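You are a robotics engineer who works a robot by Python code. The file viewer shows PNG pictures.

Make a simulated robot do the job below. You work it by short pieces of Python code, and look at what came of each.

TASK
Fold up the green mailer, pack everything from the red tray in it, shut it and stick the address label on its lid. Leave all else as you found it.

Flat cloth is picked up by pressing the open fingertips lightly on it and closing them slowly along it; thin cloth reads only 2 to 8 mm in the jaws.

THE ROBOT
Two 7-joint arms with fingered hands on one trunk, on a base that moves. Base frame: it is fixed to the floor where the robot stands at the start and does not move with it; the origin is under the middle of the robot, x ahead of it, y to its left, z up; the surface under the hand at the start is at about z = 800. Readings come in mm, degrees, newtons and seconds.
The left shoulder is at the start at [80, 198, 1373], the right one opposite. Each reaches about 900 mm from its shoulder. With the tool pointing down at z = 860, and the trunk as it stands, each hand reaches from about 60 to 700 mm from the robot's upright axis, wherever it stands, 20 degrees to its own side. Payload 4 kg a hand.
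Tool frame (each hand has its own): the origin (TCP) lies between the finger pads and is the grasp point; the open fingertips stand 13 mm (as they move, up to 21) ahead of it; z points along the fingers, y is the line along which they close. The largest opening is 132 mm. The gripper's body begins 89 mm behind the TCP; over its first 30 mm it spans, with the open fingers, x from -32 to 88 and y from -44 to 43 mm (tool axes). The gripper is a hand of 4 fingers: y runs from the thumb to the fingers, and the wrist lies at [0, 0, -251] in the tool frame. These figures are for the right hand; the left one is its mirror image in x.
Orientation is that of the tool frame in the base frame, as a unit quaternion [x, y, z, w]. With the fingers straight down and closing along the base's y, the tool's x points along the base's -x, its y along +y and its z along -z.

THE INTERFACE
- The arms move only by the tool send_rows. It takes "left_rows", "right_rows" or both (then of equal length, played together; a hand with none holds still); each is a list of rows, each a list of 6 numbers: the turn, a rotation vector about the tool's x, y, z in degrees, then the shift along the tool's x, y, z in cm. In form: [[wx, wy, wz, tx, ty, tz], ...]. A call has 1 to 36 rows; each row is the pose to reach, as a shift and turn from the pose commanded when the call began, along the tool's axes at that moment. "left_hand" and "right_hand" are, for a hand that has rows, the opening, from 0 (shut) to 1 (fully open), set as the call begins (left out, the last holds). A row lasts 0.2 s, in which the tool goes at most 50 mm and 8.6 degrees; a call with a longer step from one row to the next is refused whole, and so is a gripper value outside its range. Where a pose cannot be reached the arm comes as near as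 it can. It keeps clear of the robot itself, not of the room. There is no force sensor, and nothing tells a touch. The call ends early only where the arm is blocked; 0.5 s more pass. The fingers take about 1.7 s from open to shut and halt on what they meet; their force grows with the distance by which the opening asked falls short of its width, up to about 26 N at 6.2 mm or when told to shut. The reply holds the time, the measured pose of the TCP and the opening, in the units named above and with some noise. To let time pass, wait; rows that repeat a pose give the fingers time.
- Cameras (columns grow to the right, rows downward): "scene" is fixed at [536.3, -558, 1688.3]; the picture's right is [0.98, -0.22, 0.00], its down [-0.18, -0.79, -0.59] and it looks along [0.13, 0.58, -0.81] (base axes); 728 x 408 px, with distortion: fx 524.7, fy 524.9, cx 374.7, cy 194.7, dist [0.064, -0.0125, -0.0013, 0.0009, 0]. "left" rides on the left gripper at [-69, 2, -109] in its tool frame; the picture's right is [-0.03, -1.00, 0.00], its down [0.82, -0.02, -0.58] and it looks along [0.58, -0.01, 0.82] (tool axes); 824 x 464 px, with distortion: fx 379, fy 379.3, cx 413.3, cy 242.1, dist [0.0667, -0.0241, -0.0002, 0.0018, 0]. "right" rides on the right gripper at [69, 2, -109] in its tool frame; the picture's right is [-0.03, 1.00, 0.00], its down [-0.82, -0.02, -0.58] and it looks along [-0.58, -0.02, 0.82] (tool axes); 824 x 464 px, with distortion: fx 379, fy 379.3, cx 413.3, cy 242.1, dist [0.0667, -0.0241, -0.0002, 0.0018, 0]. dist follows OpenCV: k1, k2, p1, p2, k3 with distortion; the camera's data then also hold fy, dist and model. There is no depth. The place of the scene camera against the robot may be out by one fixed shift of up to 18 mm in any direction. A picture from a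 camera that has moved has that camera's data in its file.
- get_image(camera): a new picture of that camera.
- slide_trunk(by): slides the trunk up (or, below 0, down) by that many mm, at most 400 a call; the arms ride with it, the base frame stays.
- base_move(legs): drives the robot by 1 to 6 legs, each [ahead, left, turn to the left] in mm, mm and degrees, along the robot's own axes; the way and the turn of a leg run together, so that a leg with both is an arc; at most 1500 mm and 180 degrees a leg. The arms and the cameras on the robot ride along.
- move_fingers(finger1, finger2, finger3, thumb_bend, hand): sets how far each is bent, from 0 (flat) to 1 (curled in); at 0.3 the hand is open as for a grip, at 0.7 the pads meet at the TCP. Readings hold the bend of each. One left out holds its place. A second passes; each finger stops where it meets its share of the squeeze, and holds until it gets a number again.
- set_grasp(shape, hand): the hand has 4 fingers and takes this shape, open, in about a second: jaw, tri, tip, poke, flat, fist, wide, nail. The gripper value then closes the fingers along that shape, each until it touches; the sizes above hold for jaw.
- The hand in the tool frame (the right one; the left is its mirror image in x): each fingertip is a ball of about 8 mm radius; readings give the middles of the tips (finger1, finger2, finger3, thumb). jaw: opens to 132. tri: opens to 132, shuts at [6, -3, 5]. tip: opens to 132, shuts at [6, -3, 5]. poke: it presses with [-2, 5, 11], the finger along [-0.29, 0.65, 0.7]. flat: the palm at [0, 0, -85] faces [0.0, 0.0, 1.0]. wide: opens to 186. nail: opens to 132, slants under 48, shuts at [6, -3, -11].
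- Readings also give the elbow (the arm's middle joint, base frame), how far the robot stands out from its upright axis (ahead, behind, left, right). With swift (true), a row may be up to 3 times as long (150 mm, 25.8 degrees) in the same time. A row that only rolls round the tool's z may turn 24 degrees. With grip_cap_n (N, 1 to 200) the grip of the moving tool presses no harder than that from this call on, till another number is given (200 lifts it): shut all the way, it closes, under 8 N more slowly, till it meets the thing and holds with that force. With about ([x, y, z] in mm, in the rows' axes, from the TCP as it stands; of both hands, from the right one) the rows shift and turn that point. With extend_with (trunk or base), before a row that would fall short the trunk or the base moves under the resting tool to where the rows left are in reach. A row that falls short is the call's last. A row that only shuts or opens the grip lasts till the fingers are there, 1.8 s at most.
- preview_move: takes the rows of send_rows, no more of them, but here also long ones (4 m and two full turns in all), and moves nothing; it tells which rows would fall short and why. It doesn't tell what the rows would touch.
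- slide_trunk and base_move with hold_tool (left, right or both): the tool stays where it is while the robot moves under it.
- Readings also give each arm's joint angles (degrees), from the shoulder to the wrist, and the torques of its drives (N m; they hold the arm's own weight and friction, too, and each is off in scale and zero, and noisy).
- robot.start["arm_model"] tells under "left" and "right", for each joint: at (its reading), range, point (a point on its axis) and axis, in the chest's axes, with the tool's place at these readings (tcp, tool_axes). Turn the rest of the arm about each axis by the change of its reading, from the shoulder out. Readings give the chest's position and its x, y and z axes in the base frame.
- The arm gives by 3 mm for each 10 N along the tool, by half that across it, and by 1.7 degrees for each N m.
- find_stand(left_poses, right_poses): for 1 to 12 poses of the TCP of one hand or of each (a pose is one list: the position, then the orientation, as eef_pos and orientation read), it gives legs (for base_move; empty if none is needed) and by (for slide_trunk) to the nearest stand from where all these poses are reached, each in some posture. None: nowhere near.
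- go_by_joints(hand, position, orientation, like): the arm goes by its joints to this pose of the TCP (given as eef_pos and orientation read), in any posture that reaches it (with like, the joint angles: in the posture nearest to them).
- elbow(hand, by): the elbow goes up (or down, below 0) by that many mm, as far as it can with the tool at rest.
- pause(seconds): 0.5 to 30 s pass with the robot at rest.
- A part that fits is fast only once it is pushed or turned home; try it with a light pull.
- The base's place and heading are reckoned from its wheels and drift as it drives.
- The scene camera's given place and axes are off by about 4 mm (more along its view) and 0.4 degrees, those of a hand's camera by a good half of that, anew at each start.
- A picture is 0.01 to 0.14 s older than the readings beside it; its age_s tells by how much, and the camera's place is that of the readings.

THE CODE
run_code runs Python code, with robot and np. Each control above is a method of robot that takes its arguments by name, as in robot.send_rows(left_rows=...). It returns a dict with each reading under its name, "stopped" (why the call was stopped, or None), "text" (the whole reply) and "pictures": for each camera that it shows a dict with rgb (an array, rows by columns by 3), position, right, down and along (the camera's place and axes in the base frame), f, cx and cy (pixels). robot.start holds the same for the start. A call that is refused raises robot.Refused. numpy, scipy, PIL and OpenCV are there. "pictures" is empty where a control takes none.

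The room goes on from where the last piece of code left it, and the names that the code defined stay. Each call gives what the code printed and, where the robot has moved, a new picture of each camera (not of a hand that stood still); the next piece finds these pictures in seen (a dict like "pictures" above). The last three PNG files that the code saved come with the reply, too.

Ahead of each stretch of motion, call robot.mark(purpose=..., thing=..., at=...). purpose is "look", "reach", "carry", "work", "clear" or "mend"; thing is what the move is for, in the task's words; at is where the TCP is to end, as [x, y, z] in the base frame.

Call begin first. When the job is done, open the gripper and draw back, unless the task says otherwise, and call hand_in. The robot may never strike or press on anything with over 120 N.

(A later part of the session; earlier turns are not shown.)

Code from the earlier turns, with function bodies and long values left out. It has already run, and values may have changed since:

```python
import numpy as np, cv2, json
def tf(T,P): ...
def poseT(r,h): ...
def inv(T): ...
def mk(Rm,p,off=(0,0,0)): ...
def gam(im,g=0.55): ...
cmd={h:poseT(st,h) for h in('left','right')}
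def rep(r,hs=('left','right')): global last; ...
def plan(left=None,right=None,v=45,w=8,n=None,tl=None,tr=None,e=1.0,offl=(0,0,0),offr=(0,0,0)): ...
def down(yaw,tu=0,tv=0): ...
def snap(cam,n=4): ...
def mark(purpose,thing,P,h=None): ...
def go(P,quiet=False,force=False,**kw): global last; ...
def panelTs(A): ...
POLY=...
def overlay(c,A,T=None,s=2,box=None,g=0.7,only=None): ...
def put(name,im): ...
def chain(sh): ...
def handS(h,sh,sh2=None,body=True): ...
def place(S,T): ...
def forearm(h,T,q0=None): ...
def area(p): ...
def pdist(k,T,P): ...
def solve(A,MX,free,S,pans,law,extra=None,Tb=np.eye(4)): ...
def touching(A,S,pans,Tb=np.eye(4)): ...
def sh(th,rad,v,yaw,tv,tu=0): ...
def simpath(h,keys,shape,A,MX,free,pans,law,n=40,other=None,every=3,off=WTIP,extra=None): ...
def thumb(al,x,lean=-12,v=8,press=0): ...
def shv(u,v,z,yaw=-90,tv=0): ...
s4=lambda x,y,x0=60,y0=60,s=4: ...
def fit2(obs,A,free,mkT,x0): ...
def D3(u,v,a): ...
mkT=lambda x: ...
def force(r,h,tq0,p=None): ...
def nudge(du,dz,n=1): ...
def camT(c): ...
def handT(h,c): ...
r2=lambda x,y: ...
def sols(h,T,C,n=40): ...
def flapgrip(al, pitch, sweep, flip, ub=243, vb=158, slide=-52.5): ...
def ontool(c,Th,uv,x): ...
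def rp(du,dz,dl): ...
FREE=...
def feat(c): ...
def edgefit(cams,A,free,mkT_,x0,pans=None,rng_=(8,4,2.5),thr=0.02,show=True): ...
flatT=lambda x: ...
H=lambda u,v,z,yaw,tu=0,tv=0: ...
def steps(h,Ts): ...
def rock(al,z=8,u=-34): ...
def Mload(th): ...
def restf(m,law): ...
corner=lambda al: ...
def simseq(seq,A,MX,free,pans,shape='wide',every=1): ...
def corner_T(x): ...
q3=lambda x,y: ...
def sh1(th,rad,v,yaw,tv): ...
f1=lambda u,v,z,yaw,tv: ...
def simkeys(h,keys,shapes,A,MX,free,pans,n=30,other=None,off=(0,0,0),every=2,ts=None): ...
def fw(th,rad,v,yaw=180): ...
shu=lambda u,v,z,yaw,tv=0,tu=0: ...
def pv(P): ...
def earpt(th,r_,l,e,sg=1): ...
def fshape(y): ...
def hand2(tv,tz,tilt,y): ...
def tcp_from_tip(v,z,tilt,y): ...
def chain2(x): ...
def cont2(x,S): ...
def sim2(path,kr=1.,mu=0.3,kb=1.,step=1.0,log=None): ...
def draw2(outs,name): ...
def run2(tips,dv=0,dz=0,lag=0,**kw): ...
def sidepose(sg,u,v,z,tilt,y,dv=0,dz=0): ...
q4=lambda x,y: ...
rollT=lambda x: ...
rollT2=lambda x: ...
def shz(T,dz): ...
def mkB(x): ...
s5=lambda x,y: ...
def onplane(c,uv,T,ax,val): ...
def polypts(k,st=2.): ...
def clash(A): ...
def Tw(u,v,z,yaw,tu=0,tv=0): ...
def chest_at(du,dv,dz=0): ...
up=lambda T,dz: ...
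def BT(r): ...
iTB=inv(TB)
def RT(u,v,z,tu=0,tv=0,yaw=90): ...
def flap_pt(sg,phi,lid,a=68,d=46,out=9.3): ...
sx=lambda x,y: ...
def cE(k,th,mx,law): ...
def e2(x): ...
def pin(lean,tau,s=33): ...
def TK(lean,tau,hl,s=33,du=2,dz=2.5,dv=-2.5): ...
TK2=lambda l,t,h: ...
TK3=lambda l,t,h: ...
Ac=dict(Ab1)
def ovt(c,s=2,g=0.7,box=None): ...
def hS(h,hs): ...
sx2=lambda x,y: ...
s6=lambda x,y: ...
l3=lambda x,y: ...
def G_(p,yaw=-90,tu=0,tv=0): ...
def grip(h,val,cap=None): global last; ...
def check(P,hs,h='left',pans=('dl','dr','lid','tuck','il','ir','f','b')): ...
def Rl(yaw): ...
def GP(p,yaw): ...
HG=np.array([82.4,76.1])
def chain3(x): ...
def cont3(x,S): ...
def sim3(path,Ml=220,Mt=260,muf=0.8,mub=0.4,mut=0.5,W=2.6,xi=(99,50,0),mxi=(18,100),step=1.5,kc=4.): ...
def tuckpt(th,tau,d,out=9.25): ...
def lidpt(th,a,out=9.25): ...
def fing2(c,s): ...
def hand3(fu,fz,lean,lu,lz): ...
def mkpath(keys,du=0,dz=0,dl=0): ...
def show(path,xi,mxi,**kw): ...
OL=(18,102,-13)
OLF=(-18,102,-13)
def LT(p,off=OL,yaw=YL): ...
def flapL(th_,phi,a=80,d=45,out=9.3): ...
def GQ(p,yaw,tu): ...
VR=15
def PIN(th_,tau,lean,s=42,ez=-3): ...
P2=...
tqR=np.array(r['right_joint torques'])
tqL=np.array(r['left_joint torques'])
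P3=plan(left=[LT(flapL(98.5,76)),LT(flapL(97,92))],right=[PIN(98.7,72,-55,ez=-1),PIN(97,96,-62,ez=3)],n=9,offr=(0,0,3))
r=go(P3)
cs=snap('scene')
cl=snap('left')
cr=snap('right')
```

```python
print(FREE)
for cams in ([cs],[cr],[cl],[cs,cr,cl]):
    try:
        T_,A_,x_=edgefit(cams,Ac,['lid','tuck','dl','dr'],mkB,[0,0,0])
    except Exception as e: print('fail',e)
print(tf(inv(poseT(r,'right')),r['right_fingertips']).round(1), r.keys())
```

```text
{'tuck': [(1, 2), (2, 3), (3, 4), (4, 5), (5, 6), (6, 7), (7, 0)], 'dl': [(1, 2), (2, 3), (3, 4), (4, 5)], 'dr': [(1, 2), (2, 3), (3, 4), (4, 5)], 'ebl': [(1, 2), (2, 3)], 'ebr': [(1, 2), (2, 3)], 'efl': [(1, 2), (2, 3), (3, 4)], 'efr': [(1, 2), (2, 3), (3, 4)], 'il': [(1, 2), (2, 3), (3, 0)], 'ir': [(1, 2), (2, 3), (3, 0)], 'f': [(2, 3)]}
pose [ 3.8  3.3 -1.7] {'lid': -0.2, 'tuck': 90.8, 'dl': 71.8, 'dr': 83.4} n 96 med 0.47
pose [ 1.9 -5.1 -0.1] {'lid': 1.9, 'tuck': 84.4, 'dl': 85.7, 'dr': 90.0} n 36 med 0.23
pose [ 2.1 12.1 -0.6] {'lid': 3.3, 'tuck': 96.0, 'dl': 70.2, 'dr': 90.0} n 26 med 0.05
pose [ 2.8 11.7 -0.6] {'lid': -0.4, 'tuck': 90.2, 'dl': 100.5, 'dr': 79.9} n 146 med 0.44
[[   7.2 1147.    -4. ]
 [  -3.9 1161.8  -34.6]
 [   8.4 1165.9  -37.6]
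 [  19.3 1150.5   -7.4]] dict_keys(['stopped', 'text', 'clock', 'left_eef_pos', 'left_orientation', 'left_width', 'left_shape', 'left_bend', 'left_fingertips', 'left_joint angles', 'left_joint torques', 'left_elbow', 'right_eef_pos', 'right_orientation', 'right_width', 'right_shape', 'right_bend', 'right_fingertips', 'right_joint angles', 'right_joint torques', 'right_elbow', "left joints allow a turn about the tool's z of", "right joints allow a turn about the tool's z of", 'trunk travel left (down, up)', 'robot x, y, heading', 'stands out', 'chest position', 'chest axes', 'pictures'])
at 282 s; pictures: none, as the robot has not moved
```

```python
print(r['right_fingertips'],r['right_bend'])
keys=[(96,100,34.5,-62,10,60),(82,100,32.5,-61,10,60),(68,100,30.5,-60,10,60),(58,100,29,-59,10,60),(46,102,27,-56,10,60),(34,103,24.7,-53,10,60),(26,104,23.3,-52,10,60),(18,104,22.2,-52,10,60),(13,102,22,-52,10,60)]
for th,ta,d,ln,a,off in keys:
    Hs=hand3(*tuckpt(th,ta,d),ln,0,0); tipT=HG+150*e2(th)+70*e2(th-ta)
    F=Hs[:18]; wall=np.array([[-77-4.5*s,75.5*s] for s in np.linspace(0,1,20)])
    dw=(np.linalg.norm(Hs[:-1,None,:2]-wall[None],axis=2)-Hs[:-1,2:3]).min(1)
    print(th,'up',tuckpt(th,ta,d).round(1),'low',Hs[17,:2].round(),'tuck tip',tipT.round(),'wall clr F',dw[:18].min().round(1),'R',dw[18:36].min().round(1),'minz',(Hs[:-1,1]-Hs[:-1,2]).min().round())
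import time
t0=time.time()
show(mkpath(keys),(96,100,0),(18,100),muf=0.6)
print(time.time()-t0)
```

```text
[[17.8, 8.0, 5.2], [-17.9, 5.6, 5.5], [-17.5, -7.5, 3.3], [18.0, -5.0, 3.7]] [0.7, 0.7, 0.71, 0.71]
96 up [ 63.  232.1] low [ 25. 160.] tuck tip [ 28. 220.] wall clr F 120.4 R 205.1 minz 152.0
82 up [ 27.8 223.4] low [-12. 152.] tuck tip [ -5. 203.] wall clr F 91.7 R 175.9 minz 144.0
68 up [ -4.6 206.9] low [-46. 136.] tuck tip [-33. 178.] wall clr F 62.1 R 144.2 minz 128.0
58 up [-24.8 190.8] low [-67. 120.] tuck tip [-49. 156.] wall clr F 39.2 R 120.5 minz 112.0
46 up [-44.6 166.8] low [-90.  99.] tuck tip [-61. 126.] wall clr F 17.0 R 90.5 minz 91.0
34 up [-59.4 140.2] low [-109.   75.] tuck tip [-67.  95.] wall clr F 19.3 R 60.4 minz 67.0
26 up [-66.3 121. ] low [-117.   56.] tuck tip [-67.  73.] wall clr F 28.4 R 40.0 minz 48.0
18 up [-71. 101.] low [-122.   36.] tuck tip [-65.  53.] wall clr F 34.3 R 19.5 minz 28.0
13 up [-73.4  88. ] low [-124.   23.] tuck tip [-65.  40.] wall clr F 37.4 R 6.9 minz 15.0
{'muf': 0.6} maxF 7.3 83/98 d34:4.6 | 69/98 d33:4.7 | 59/97 d31:4.8 | 46/93 d30:4.5 | 33/83 d30:3.2 | 25/78 d30:2.7 | 17/74 d29:2.2 | 12/71 d29:2.0 wall@T37:0.1 tip [-101.   49.] slide 13.6
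3.10553240776062
at 282 s; pictures: none, as the robot has not moved
```

```python
show(mkpath(keys),(96,100,0),(18,100),muf=0.6,mut=5)
robot.mark(purpose='work',thing='mailer lid',at=[float(round(x)) for x in cmd['right'][:3,3]])
r=robot.move_fingers(finger1=0.3,finger2=0.3,hand='right'); rep(r)
print(r['right_fingertips'],r['right_bend'],force(r,'right',tqR))
cs=snap('scene'); cr=snap('right')
Ac.update(lid=-1.5,tuck=100)
put('a.png',overlay(cs,Ac,s=4,box=(150,0,400,250)))
put('b.png',overlay(cr,Ac,s=2))
```

```text
{'muf': 0.6, 'mut': 5} maxF 8.6 83/98 d34:4.6 | 69/98 d33:4.8 | 59/98 d31:4.9 | 47/99 d30:6.3 | 35/99 d28:5.9 | 27/99 d27:6.8 | 19/99 d27:6.1 | 14/98 R16@T21:0.6 d26:5.4 tip [-71.  44.] slide 0.5
t 283.4 stopped None chest [50.9, 48.7, 1348.7]
left box [ 70.  218.1 146.9] err [2.  2.1 0.9] [ 0.5  0.3 -0.3] w 185.3 q [  3 -20  72  60 120 147   8] tq [-1.47, 10.11, 13.24, 7.05, 0.23, 0.06, 0.35]
   tips [[15.6, 131.3, 158.1], [48.2, 116.2, 158.1], [125.4, 306.0, 160.7], [90.5, 318.7, 161.7]]
right box [ 55.9  13.6 222. ] err [-2.1  4.1 -2.1] [-0.4 -0.2 -0.3] w 44.7 q [-50 -30  36 109 112  84  21] tq [0.0, 1.28, 6.26, 3.19, 0.42, 0.39, 0.0]
   tips [[41.0, -4.3, 171.4], [42.6, 31.2, 171.0], [64.3, 31.1, 227.3], [63.2, -5.8, 228.0]]
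[[17.6, 51.8, 10.6], [-17.9, 51.2, 11.9], [-17.5, -8.7, 4.8], [19.4, -8.6, 3.8]] [0.43, 0.43, 0.69, 0.69] (array([-2.84733376, -1.07597925, -6.30776145]), array([-0.3, -0.7, -1.1,  0.2, -0.1, -0.4,  0. ]))
at 283 s; pictures: scene, right, a.png, b.png
```

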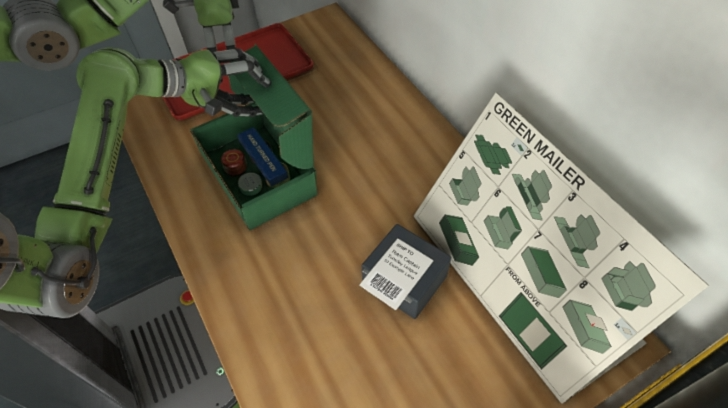

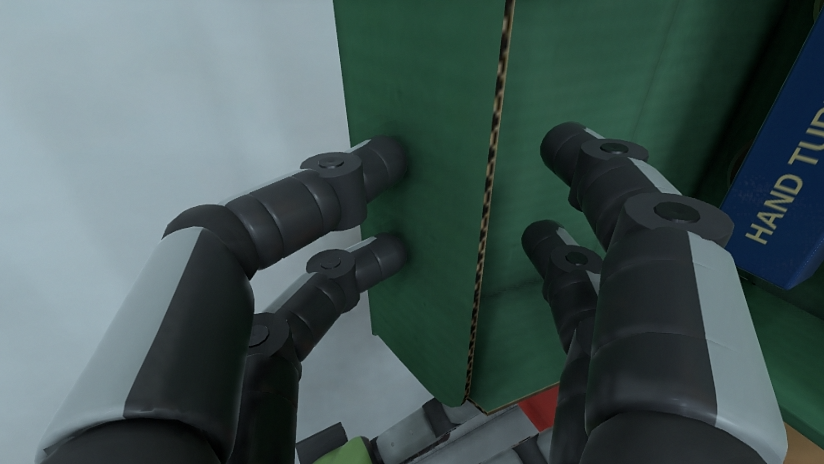

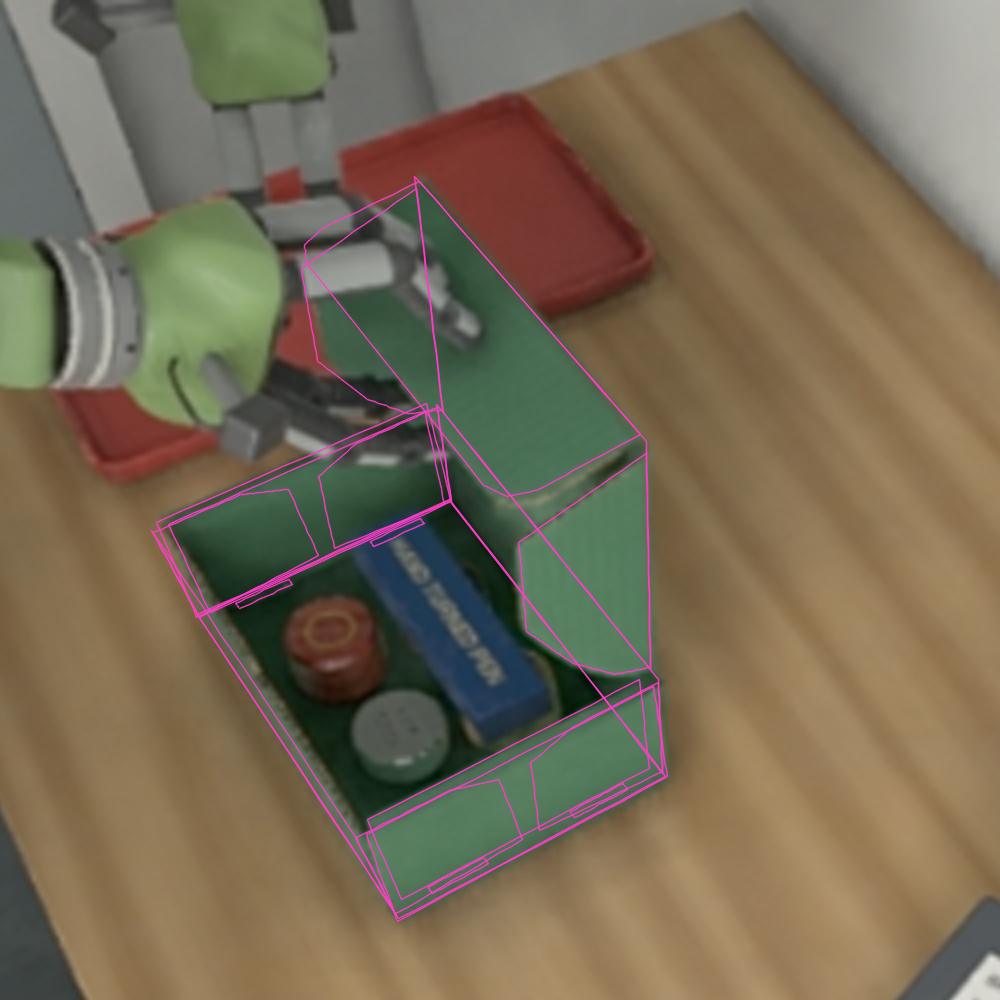

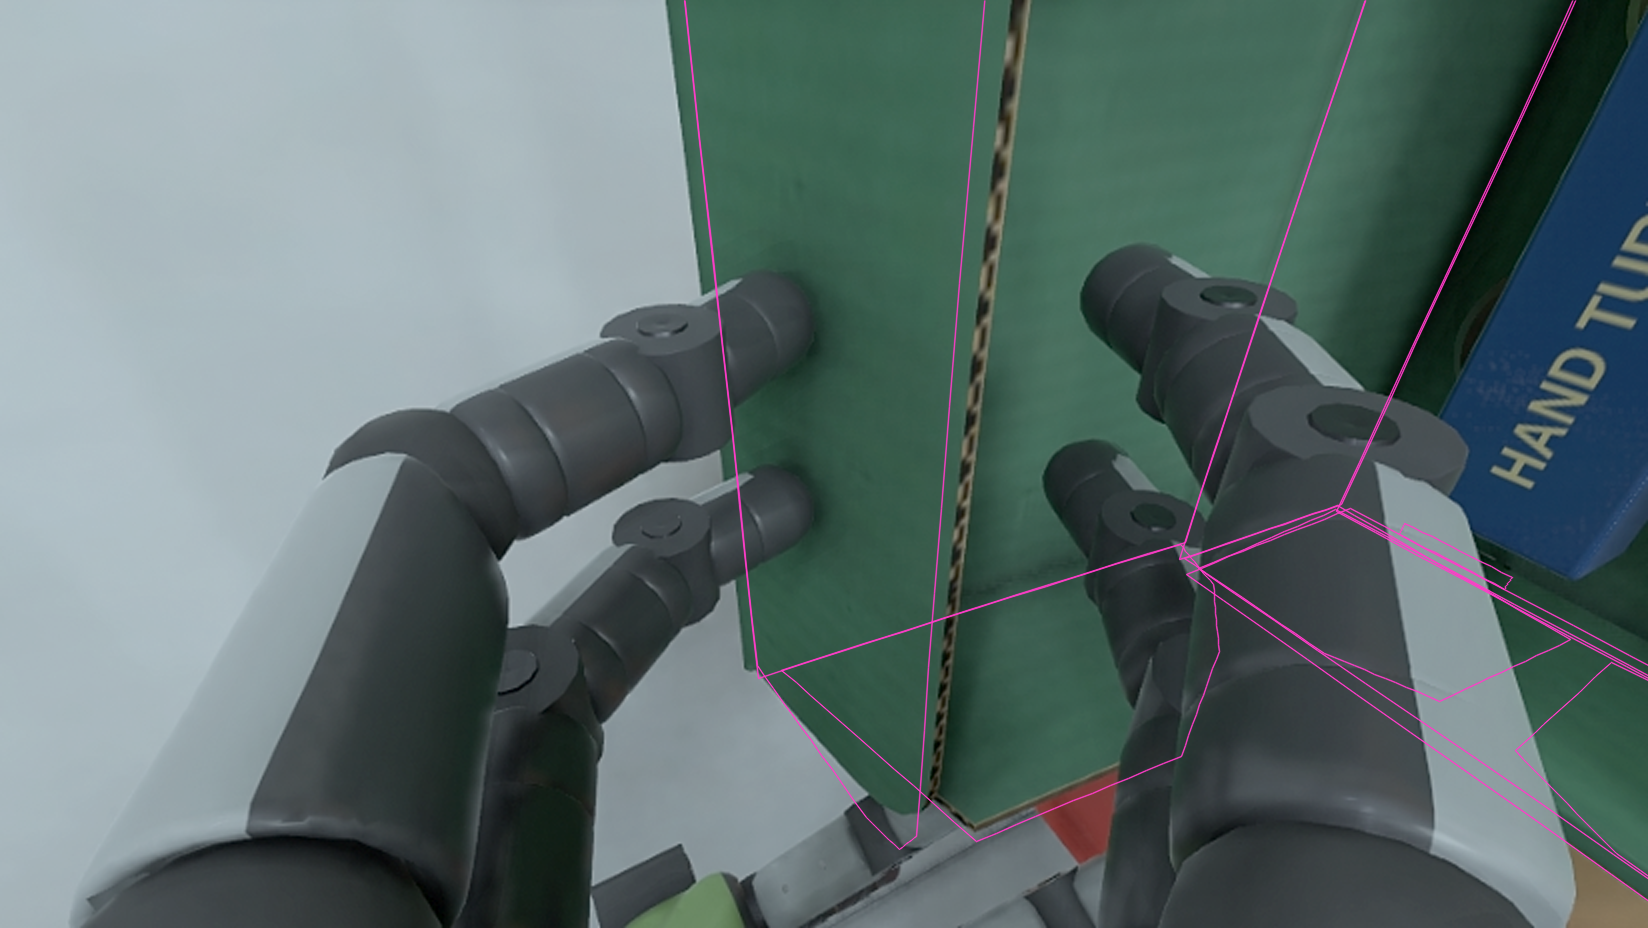

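```python
OU=(0,-8.6,4.3)
def RP(th,ta,d,ln,err=(-2,-2)):
    p=tuckpt(th,ta,d); return mk(down(180,ln,0),[p[0]-err[0],VR-5.5,p[1]-err[1]],OU)
Ac.update(lid=-5.4)   # flapL is written against this value
print(tf(iTB@cmd['right'],OU).round(1), tf(RP(95.5,108,32,-62),OU).round(1), tf(iTB@cmd['left'],OL).round(1), tf(LT(flapL(95.5,93,a=79,d=43)),OL).round(1))
ks=[(86,106.5,31,-61.3),(77,105.5,29.8,-60.6),(67,105,28.5,-60)]
P4=plan(left=[LT(flapL(k[0],93,a=79,d=43)) for k in ks],right=[RP(*k) for k in ks],tl=[9.5,9,10],tr=[9.5,9,10],n=11,offl=OL,offr=OU)
for a,b in zip(P4['left'],P4['right']): print(tf(iTB@a,OL).round(1),tf(iTB@b,OU).round(1))
print(pv(P4))
```

```text
[ 65.9   9.5 229.7] [ 65.5   9.5 229.5] [ 46.4 114.7 159. ] [ 46.  114.  156.9]
[ 44.6 114.6 157.9] [ 62.7   9.5 229.4]
[ 40.3 114.3 155.1] [ 55.3   9.5 228.3]
[ 36.2 114.1 152.3] [ 47.9   9.5 226.9]
[ 32.3 114.  149.5] [ 40.7   9.5 225.3]
[ 28.5 114.  146.8] [ 33.6   9.5 223.3]
[ 24.9 114.  144.1] [ 26.6   9.5 220.8]
[ 21.4 114.  141.2] [ 19.8   9.5 218.1]
[ 18.1 114.  138.1] [ 13.2   9.5 215. ]
[ 15.  114.  134.8] [  6.6   9.5 211.5]
[ 12.  114.  131.4] [2.000e-01 9.500e+00 2.076e+02]
[ 10.8 114.  129.9] [ -2.4   9.5 205.9]
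every row is in reach
at 283 s; pictures: scene
```

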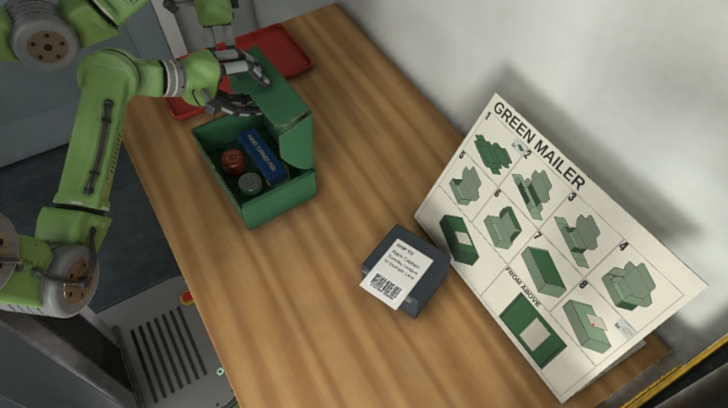

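```python
mark('work','mailer lid',P4,'right')
r=go(P4)
print(r['right_fingertips'],r['right_bend'],force(r,'right',tqR),force(r,'left',tqL))
cs=snap('scene'); cr=snap('right'); cl=snap('left')
def AT(th,ta,**k): return {**Ac,'lid':-5.4+99.5-th,'tuck':ta,**k}
A1=AT(67,105)
put('a.png',overlay(cs,A1,s=4,box=(150,0,400,250)))
put('b.png',overlay(cr,A1,s=2))
put('c.png',overlay(cl,A1,s=2))
```

```text
t 286.1 stopped None chest [50.5, 48.5, 1348.7]
left box [ 33.6 218.7 117.3] err [1.3 3.4 0.4] [ 0.5  0.3 -0.3] w 185.0 q [  3 -29  70  68 124 142  12] tq [-0.91, 8.9, 11.71, 8.14, 0.01, 0.17, 0.25]
   tips [[-20.7, 131.9, 128.5], [11.3, 117.3, 129.5], [89.1, 306.7, 131.1], [54.2, 319.4, 132.1]]
right box [-11.5  12.7 200.4] err [-1.1  3.2 -0.2] [-0.  -0.4 -0.2] w 64.1 q [-63 -38  34 115 102  92  28] tq [0.68, -0.4, 5.92, 3.81, 0.03, 0.15, -0.09]
   tips [[-42.6, -4.9, 134.0], [-42.6, 31.0, 133.6], [-2.6, 30.6, 206.4], [-4.3, -6.9, 203.5]]
[[17.7, 73.1, 5.8], [-18.2, 73.5, 5.9], [-18.0, -9.6, 4.7], [19.5, -6.3, 4.8]] [0.3, 0.31, 0.69, 0.7] (array([-3.61458177, -4.55855709, -4.94335362]), array([-0.5, -2.2, -1.6,  0.3, -0.1, -0.8, -0.1])) (array([-3.31598684,  0.32589529,  1.12323707]), array([ 0. , -0.2, -1.6,  1.5,  0. , -0.1, -0.1]))
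at 286 s; pictures: scene, right, left, a.png, b.png, c.png
```

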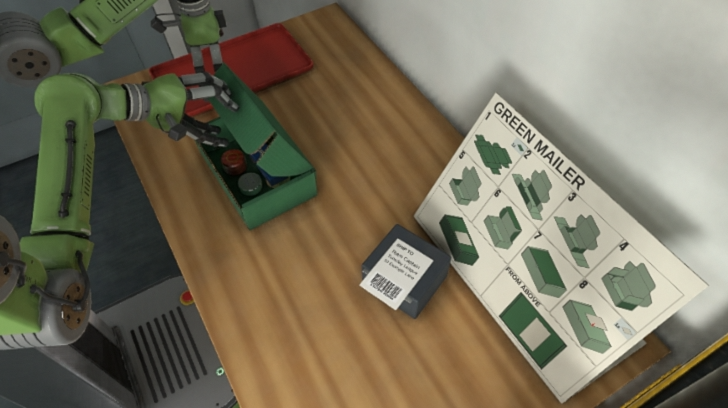

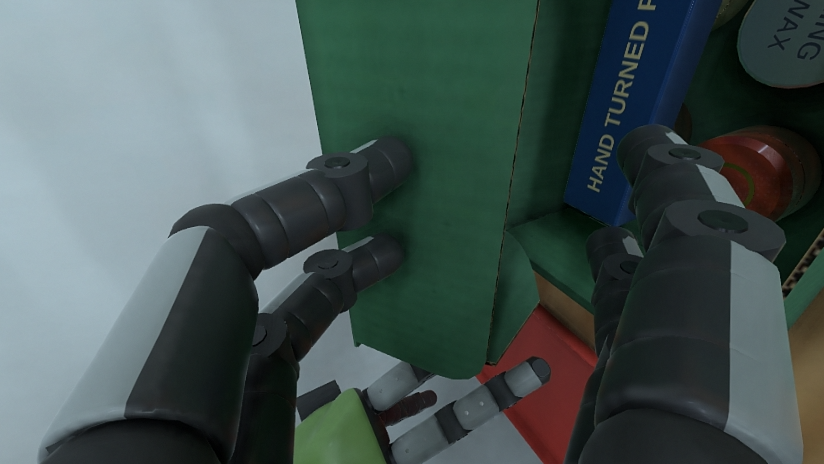

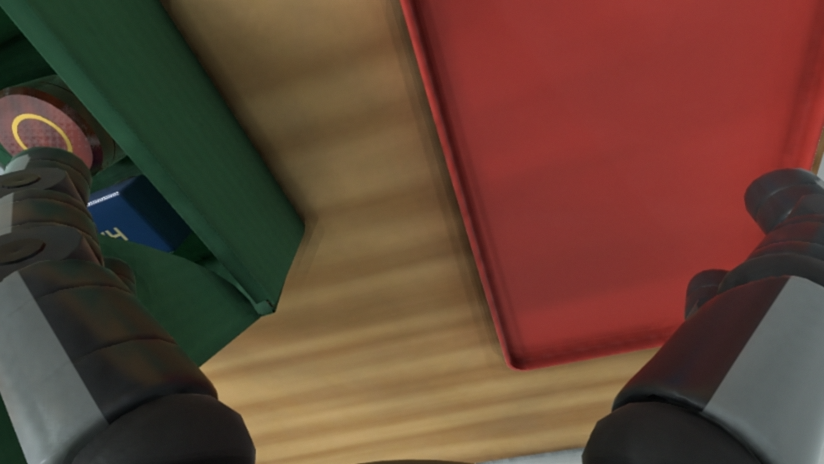

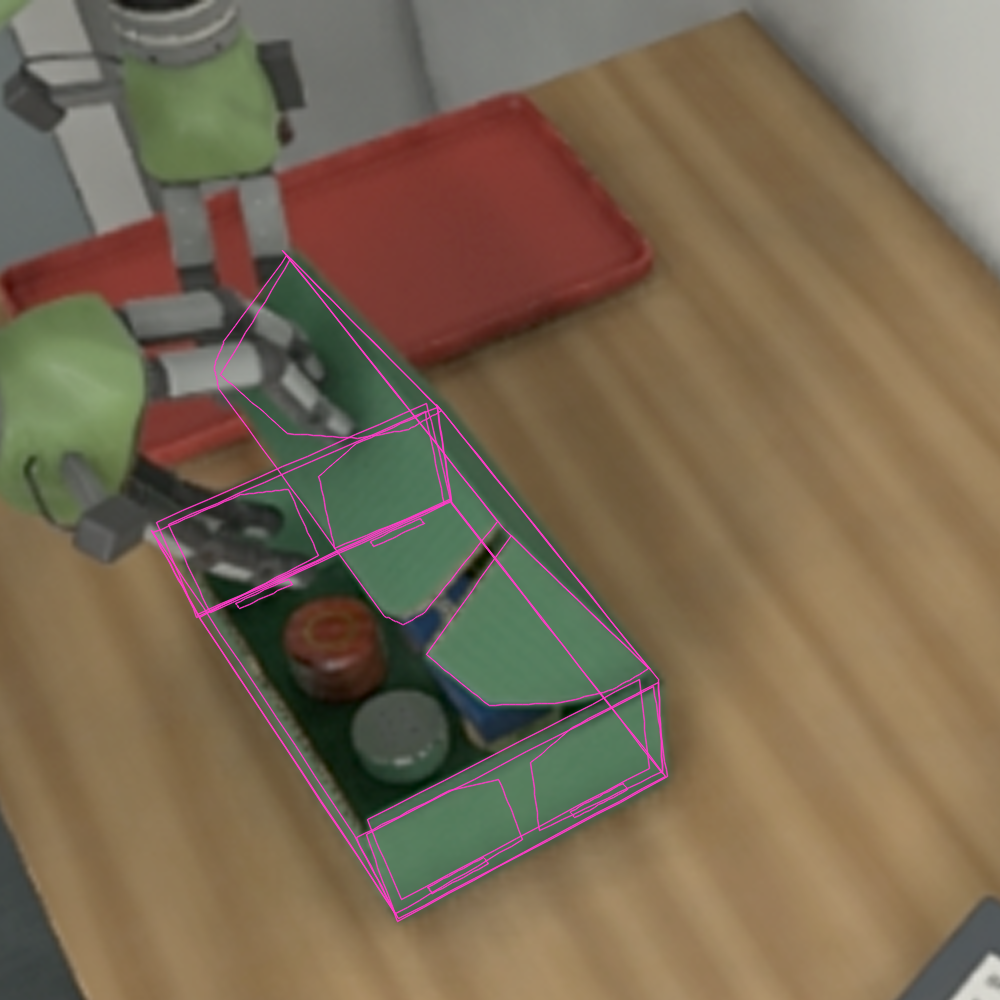

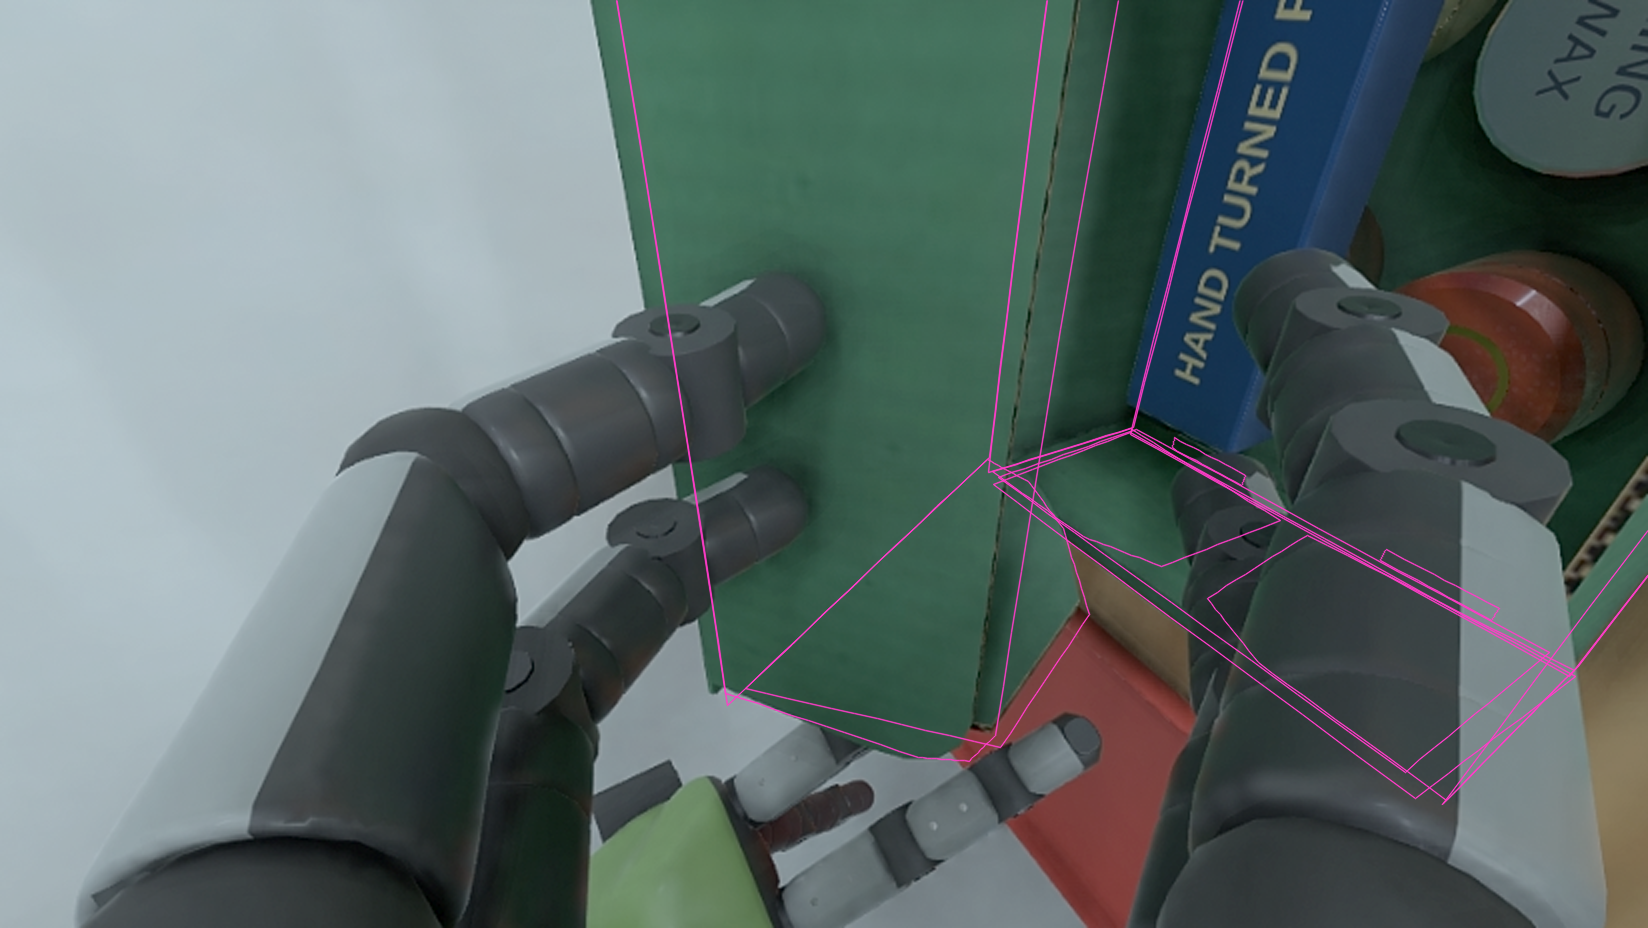

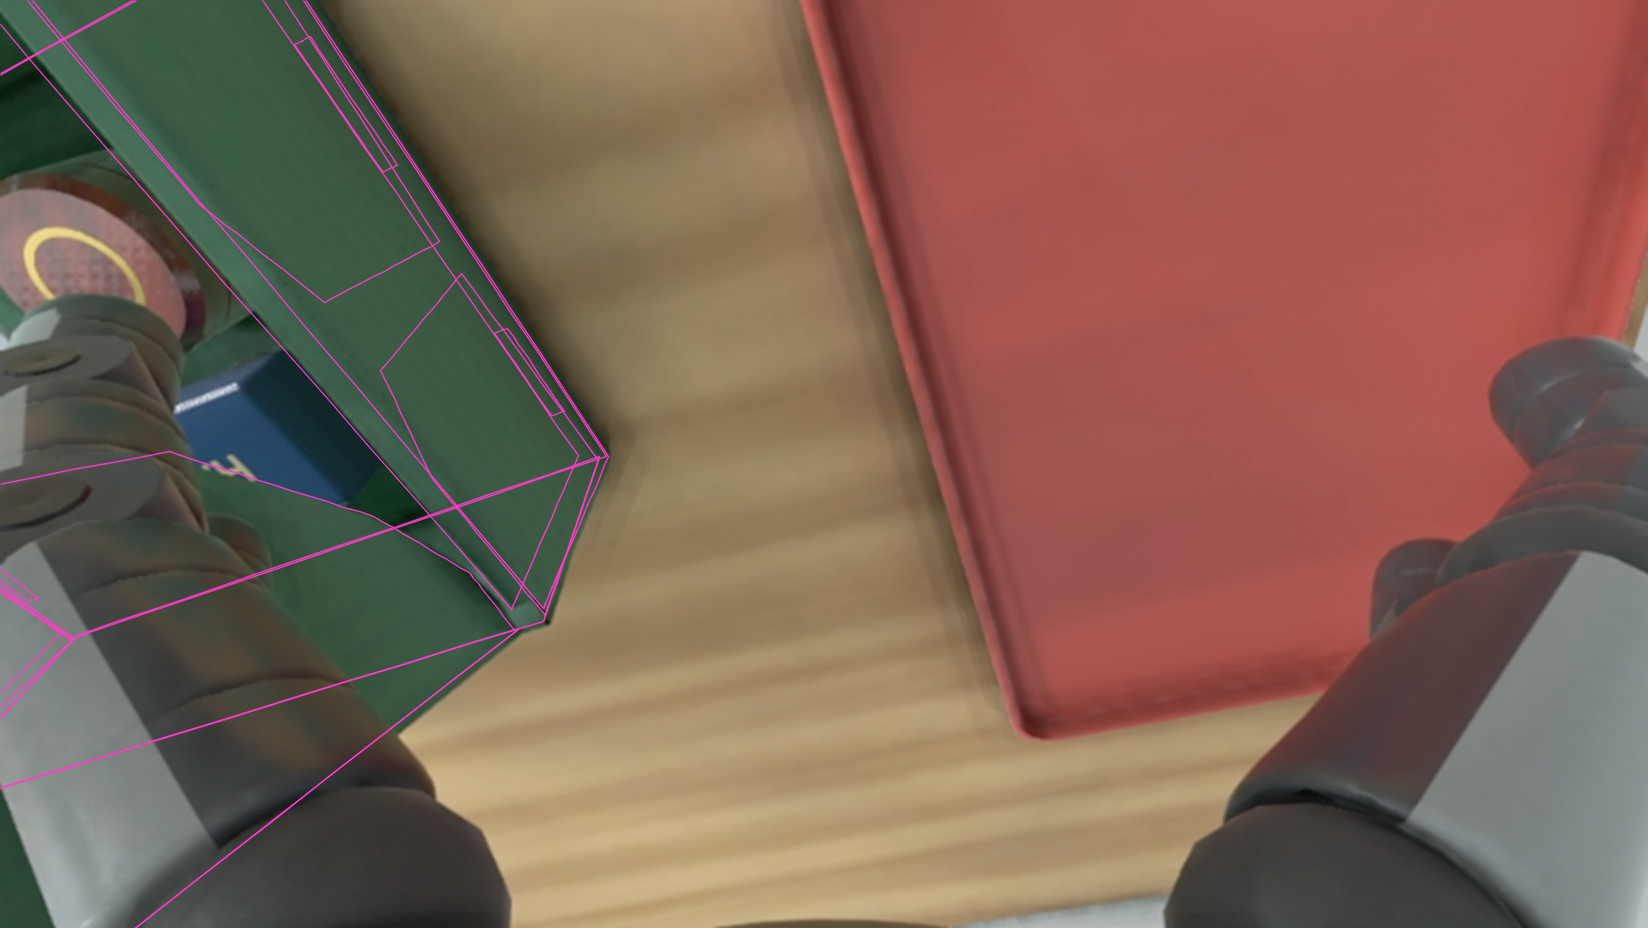

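```python
cs=snap('scene',12)
put('a.png',cv2.resize(gam(cs['rgb'],0.7)[120:235,235:330],None,fx=9,fy=9,interpolation=cv2.INTER_CUBIC))
put('c.png',cv2.resize(gam(cl['rgb'],0.45)[180:380,80:320],None,fx=5,fy=5,interpolation=cv2.INTER_CUBIC))
put('b.png',cv2.resize(gam(cr['rgb'],0.5)[180:400,440:640],None,fx=5,fy=5,interpolation=cv2.INTER_CUBIC))
```

```text
at 286 s; pictures: a.png, c.png, b.png
```

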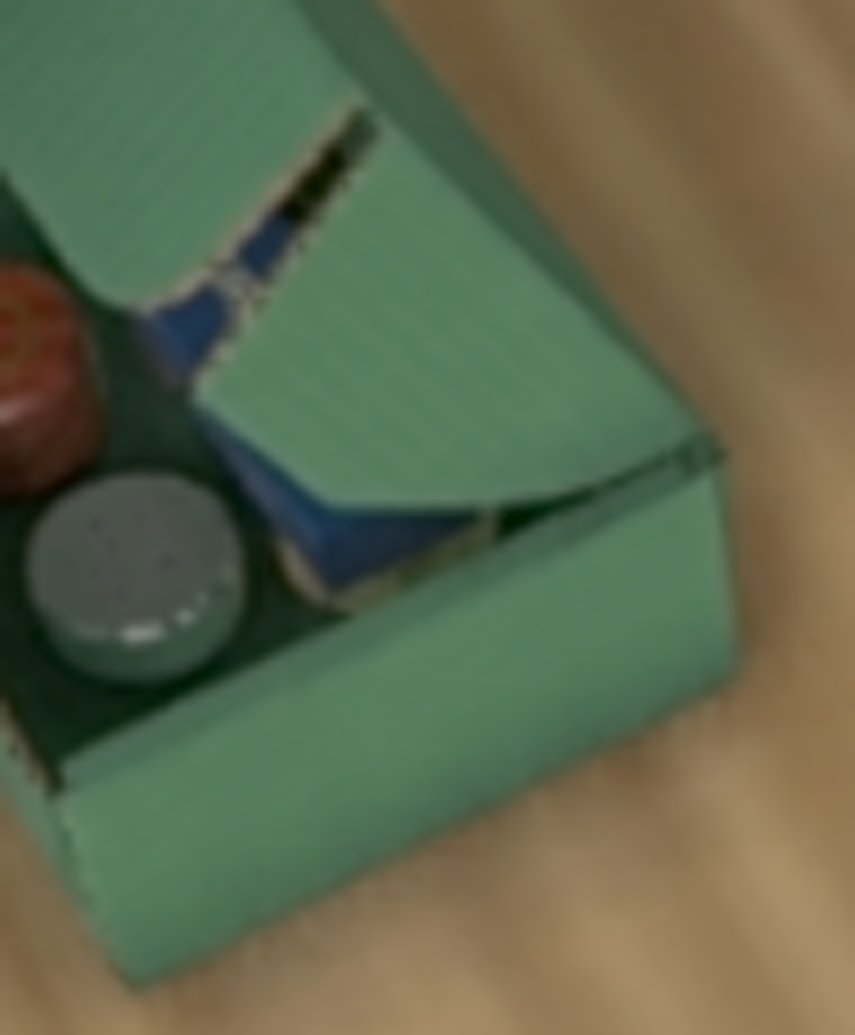

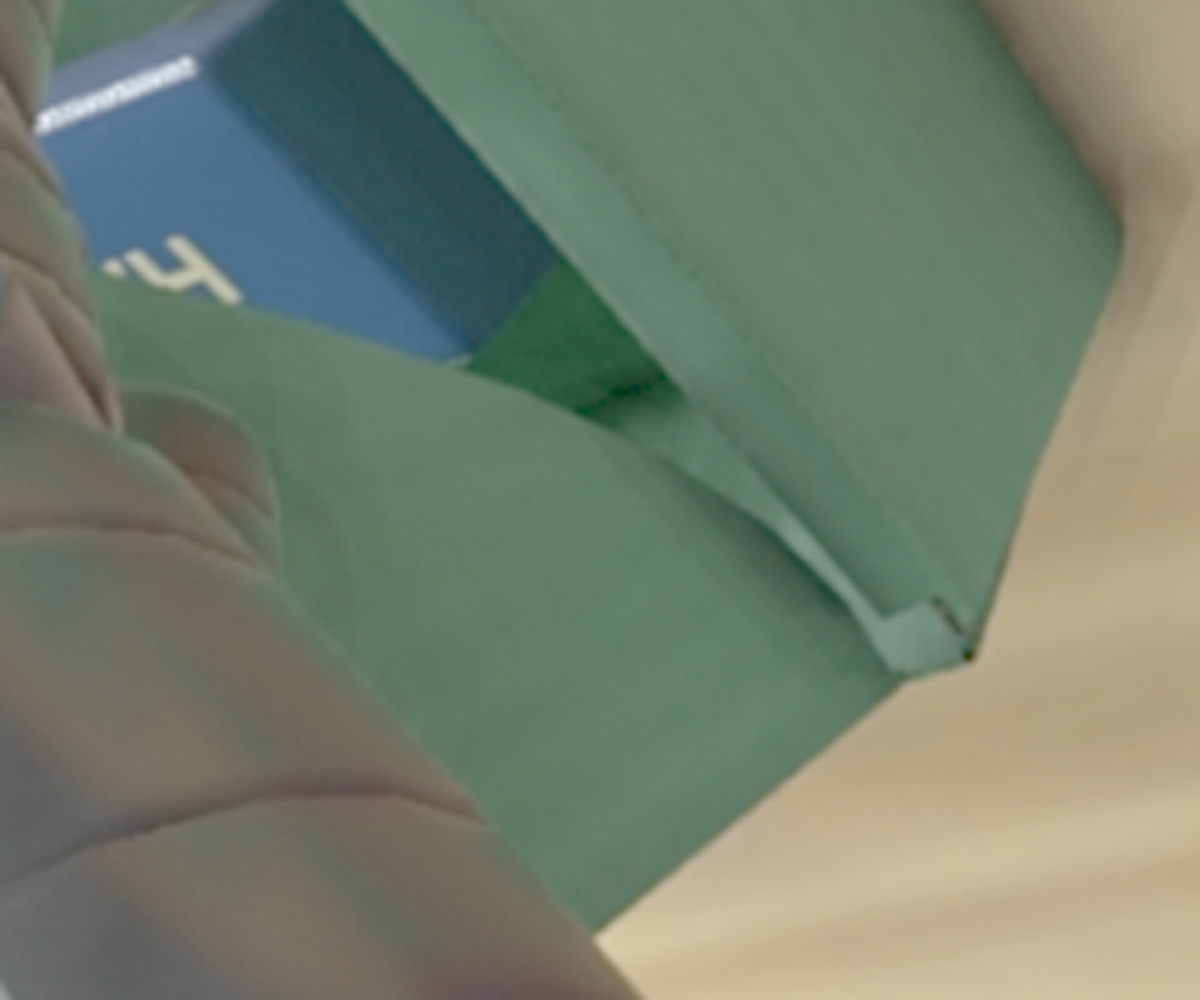

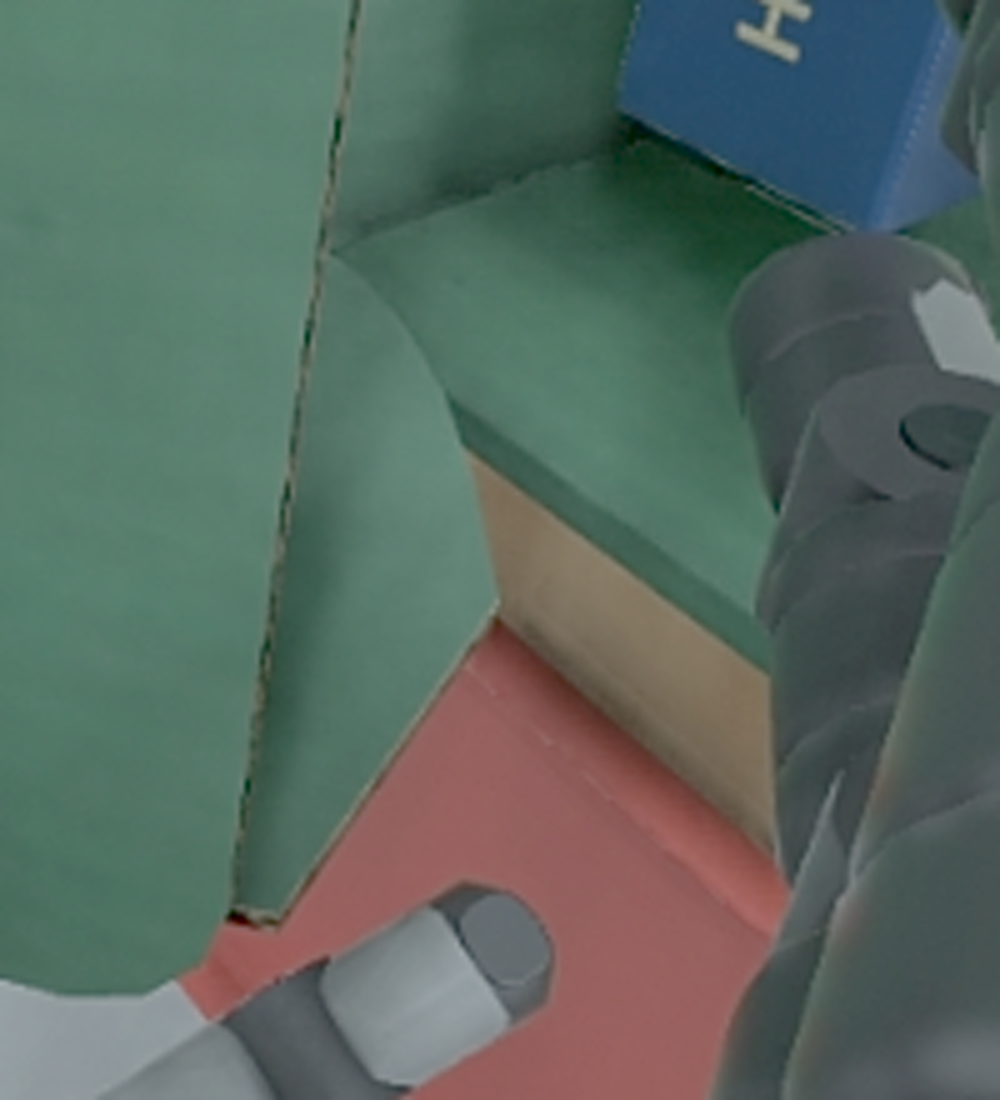

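```python
# where is the finger on the tuck now
tipm=tf(iTB@poseT(r,'right'),np.array(r['right_fingertips'])[2:]).mean(0); print('tip',tipm.round(1))
def solve(tip,th,out=8.8):
    p=np.array([tip[0],tip[2]])-(HG+150*e2(th)); L=np.linalg.norm(p); ang=np.degrees(np.arctan2(p[1],-p[0]))
    ps=ang-np.degrees(np.arcsin(out/L)); return round(th-ps,1),round(np.sqrt(L*L-out*out),1)
for th in (67,68,69): print(th,solve(tipm,th))
P5=plan(left=[LT(flapL(62,93,a=79,d=43)),LT(flapL(57,93,a=79,d=43))],right=[RP(62,102,28.3,-59.5,(-1,-1)),RP(57,100,27.8,-59,(-1,-1))],tl=[1,1],tr=[1,1],n=5,offl=OL,offr=OU)
for a,b in zip(P5['left'],P5['right']): print(tf(iTB@a,OL).round(1),tf(iTB@b,OU).round(1))
print(pv(P5))
sv=dict(cmd); cmd['left']=P5['left'][-1]
p0=tf(iTB@cmd['left'],OLF); print(p0)
P6=plan(left=[LT([-16,150,118],OLF),LT([45,150,112],OLF),LT([102,112,92],OLF),LT([107,50,66],OLF),LT([100,20,60],OLF),LT([91,16,60],OLF)],tl=[1.2,1.5,1.8,1.7,1.1,1.0],n=10,offl=OLF)
cmd.update(sv)
Asv=dict(Ac); Ac.update(AT(57,100))
PT=panelTs(Ac)
for a in P6['left']:
    S=place(hS('left',102),iTB@a)
    print(tf(iTB@a,OLF).round(1),{k:int((pdist(k,PT[k],S[:,:3])-S[:,3]).min()) for k in ('dl','lid','ol','b')})
Ac.update(Asv)
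print(pv(P6))
```

```text
tip [ -3.4  11.9 205. ]
67 (np.float64(103.5), np.float64(27.4))
68 (np.float64(103.3), np.float64(30.1))
69 (np.float64(103.2), np.float64(32.8))
[  9.7 114.  128.5] [ -5.2   9.5 204.3]
[  7.3 114.  125.2] [-11.6   9.5 200.4]
[  5.1 114.  121.8] [-17.5   9.5 196.4]
[  3.  114.  118.2] [-22.9   9.5 192.4]
[  2.2 114.  116.7] [-24.9   9.5 190.7]
every row is in reach
[-31.20399709 127.52264592 116.74865847]
[-27.5 134.8 116.7] {'dl': 3, 'lid': 25, 'ol': 29, 'b': 77}
[-14.3 148.5 115.8] {'dl': 16, 'lid': 29, 'ol': 31, 'b': 67}
[ 25.6 151.2 112.4] {'dl': 18, 'lid': 18, 'ol': 29, 'b': 38}
[ 62.7 138.  105.9] {'dl': 18, 'lid': 18, 'ol': 23, 'b': 24}
[ 93.8 116.5  94.6] {'dl': 11, 'lid': 11, 'ol': 14, 'b': 12}
[107.4  90.7  80.6] {'dl': 22, 'lid': 16, 'ol': 31, 'b': 16}
[107.   52.5  65.6] {'dl': 40, 'lid': 16, 'ol': 49, 'b': 15}
[101.   23.   58.7] {'dl': 39, 'lid': 12, 'ol': 64, 'b': 10}
[94.5 12.7 58. ] {'dl': 29, 'lid': 5, 'ol': 64, 'b': 4}
[90.2 13.  58. ] {'dl': 26, 'lid': 1, 'ol': 64, 'b': 0}
every row is in reach
at 286 s; pictures: scene
```

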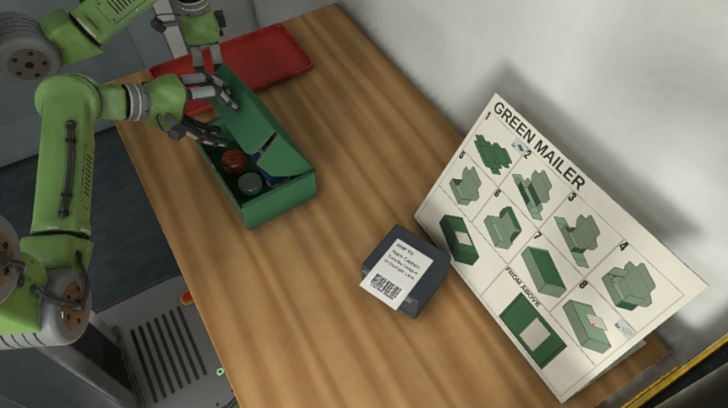

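```python
P5=plan(left=[LT(flapL(62,93,a=79,d=43)),LT(flapL(57,93,a=79,d=43))],right=[RP(62,102,29.3,-59.5,(-1,-1)),RP(57,100,28.7,-59,(-1,-1))],tl=[1,1],tr=[1,1],n=5,offl=OL,offr=OU)
PP={'left':P5['left']+P6['left'],'right':P5['right']+[P5['right'][-1]]*len(P6['left'])}
mark('work','mailer lid',PP,'right')
r=go(PP)
print(r['right_fingertips'],r['right_bend'],force(r,'right',tqR))
tqL2=np.array(r['left_joint torques'])
cs=snap('scene'); cr=snap('right'); cl=snap('left')
A1=AT(57,100,dl=88)
put('a.png',overlay(cs,A1,s=4,box=(150,0,400,250)))
put('b.png',overlay(cr,A1,s=2))
put('c.png',overlay(cl,A1,s=2))
```

```text
t 290.1 stopped None chest [53.1, 49.9, 1349.3]
left box [146.7 103.7  44.3] err [ 1.6  2.9 -0.7] [ 0.6 -0.1  0. ] w 185.6 q [-11   9  40  48 139 119  42] tq [-1.65, 12.61, 12.77, 5.99, 0.4, 0.54, 0.08]
   tips [[92.8, 16.6, 55.0], [123.9, 1.8, 55.3], [201.5, 192.0, 58.6], [166.6, 204.5, 59.3]]
right box [-34.4  13.7 182.1] err [-0.7  4.2 -2.8] [-0.1 -0.5  0. ] w 63.6 q [-68 -39  33 115  99  95  32] tq [0.53, -0.55, 6.06, 4.19, -0.34, -0.04, -0.02]
   tips [[-66.4, -4.1, 116.2], [-66.6, 31.8, 115.7], [-27.0, 31.4, 185.6], [-28.8, -5.4, 184.8]]
[[17.7, 73.1, 5.8], [-18.2, 73.5, 5.9], [-17.7, -6.8, 4.6], [19.1, -5.1, 3.5]] [0.3, 0.31, 0.71, 0.71] (array([-3.68342982, -5.65475499, -3.35365387]), array([-0.9, -2.5, -1.9,  0.1, -0.2, -0.9,  0. ]))
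at 290 s; pictures: scene, right, left, a.png, b.png, c.png
```

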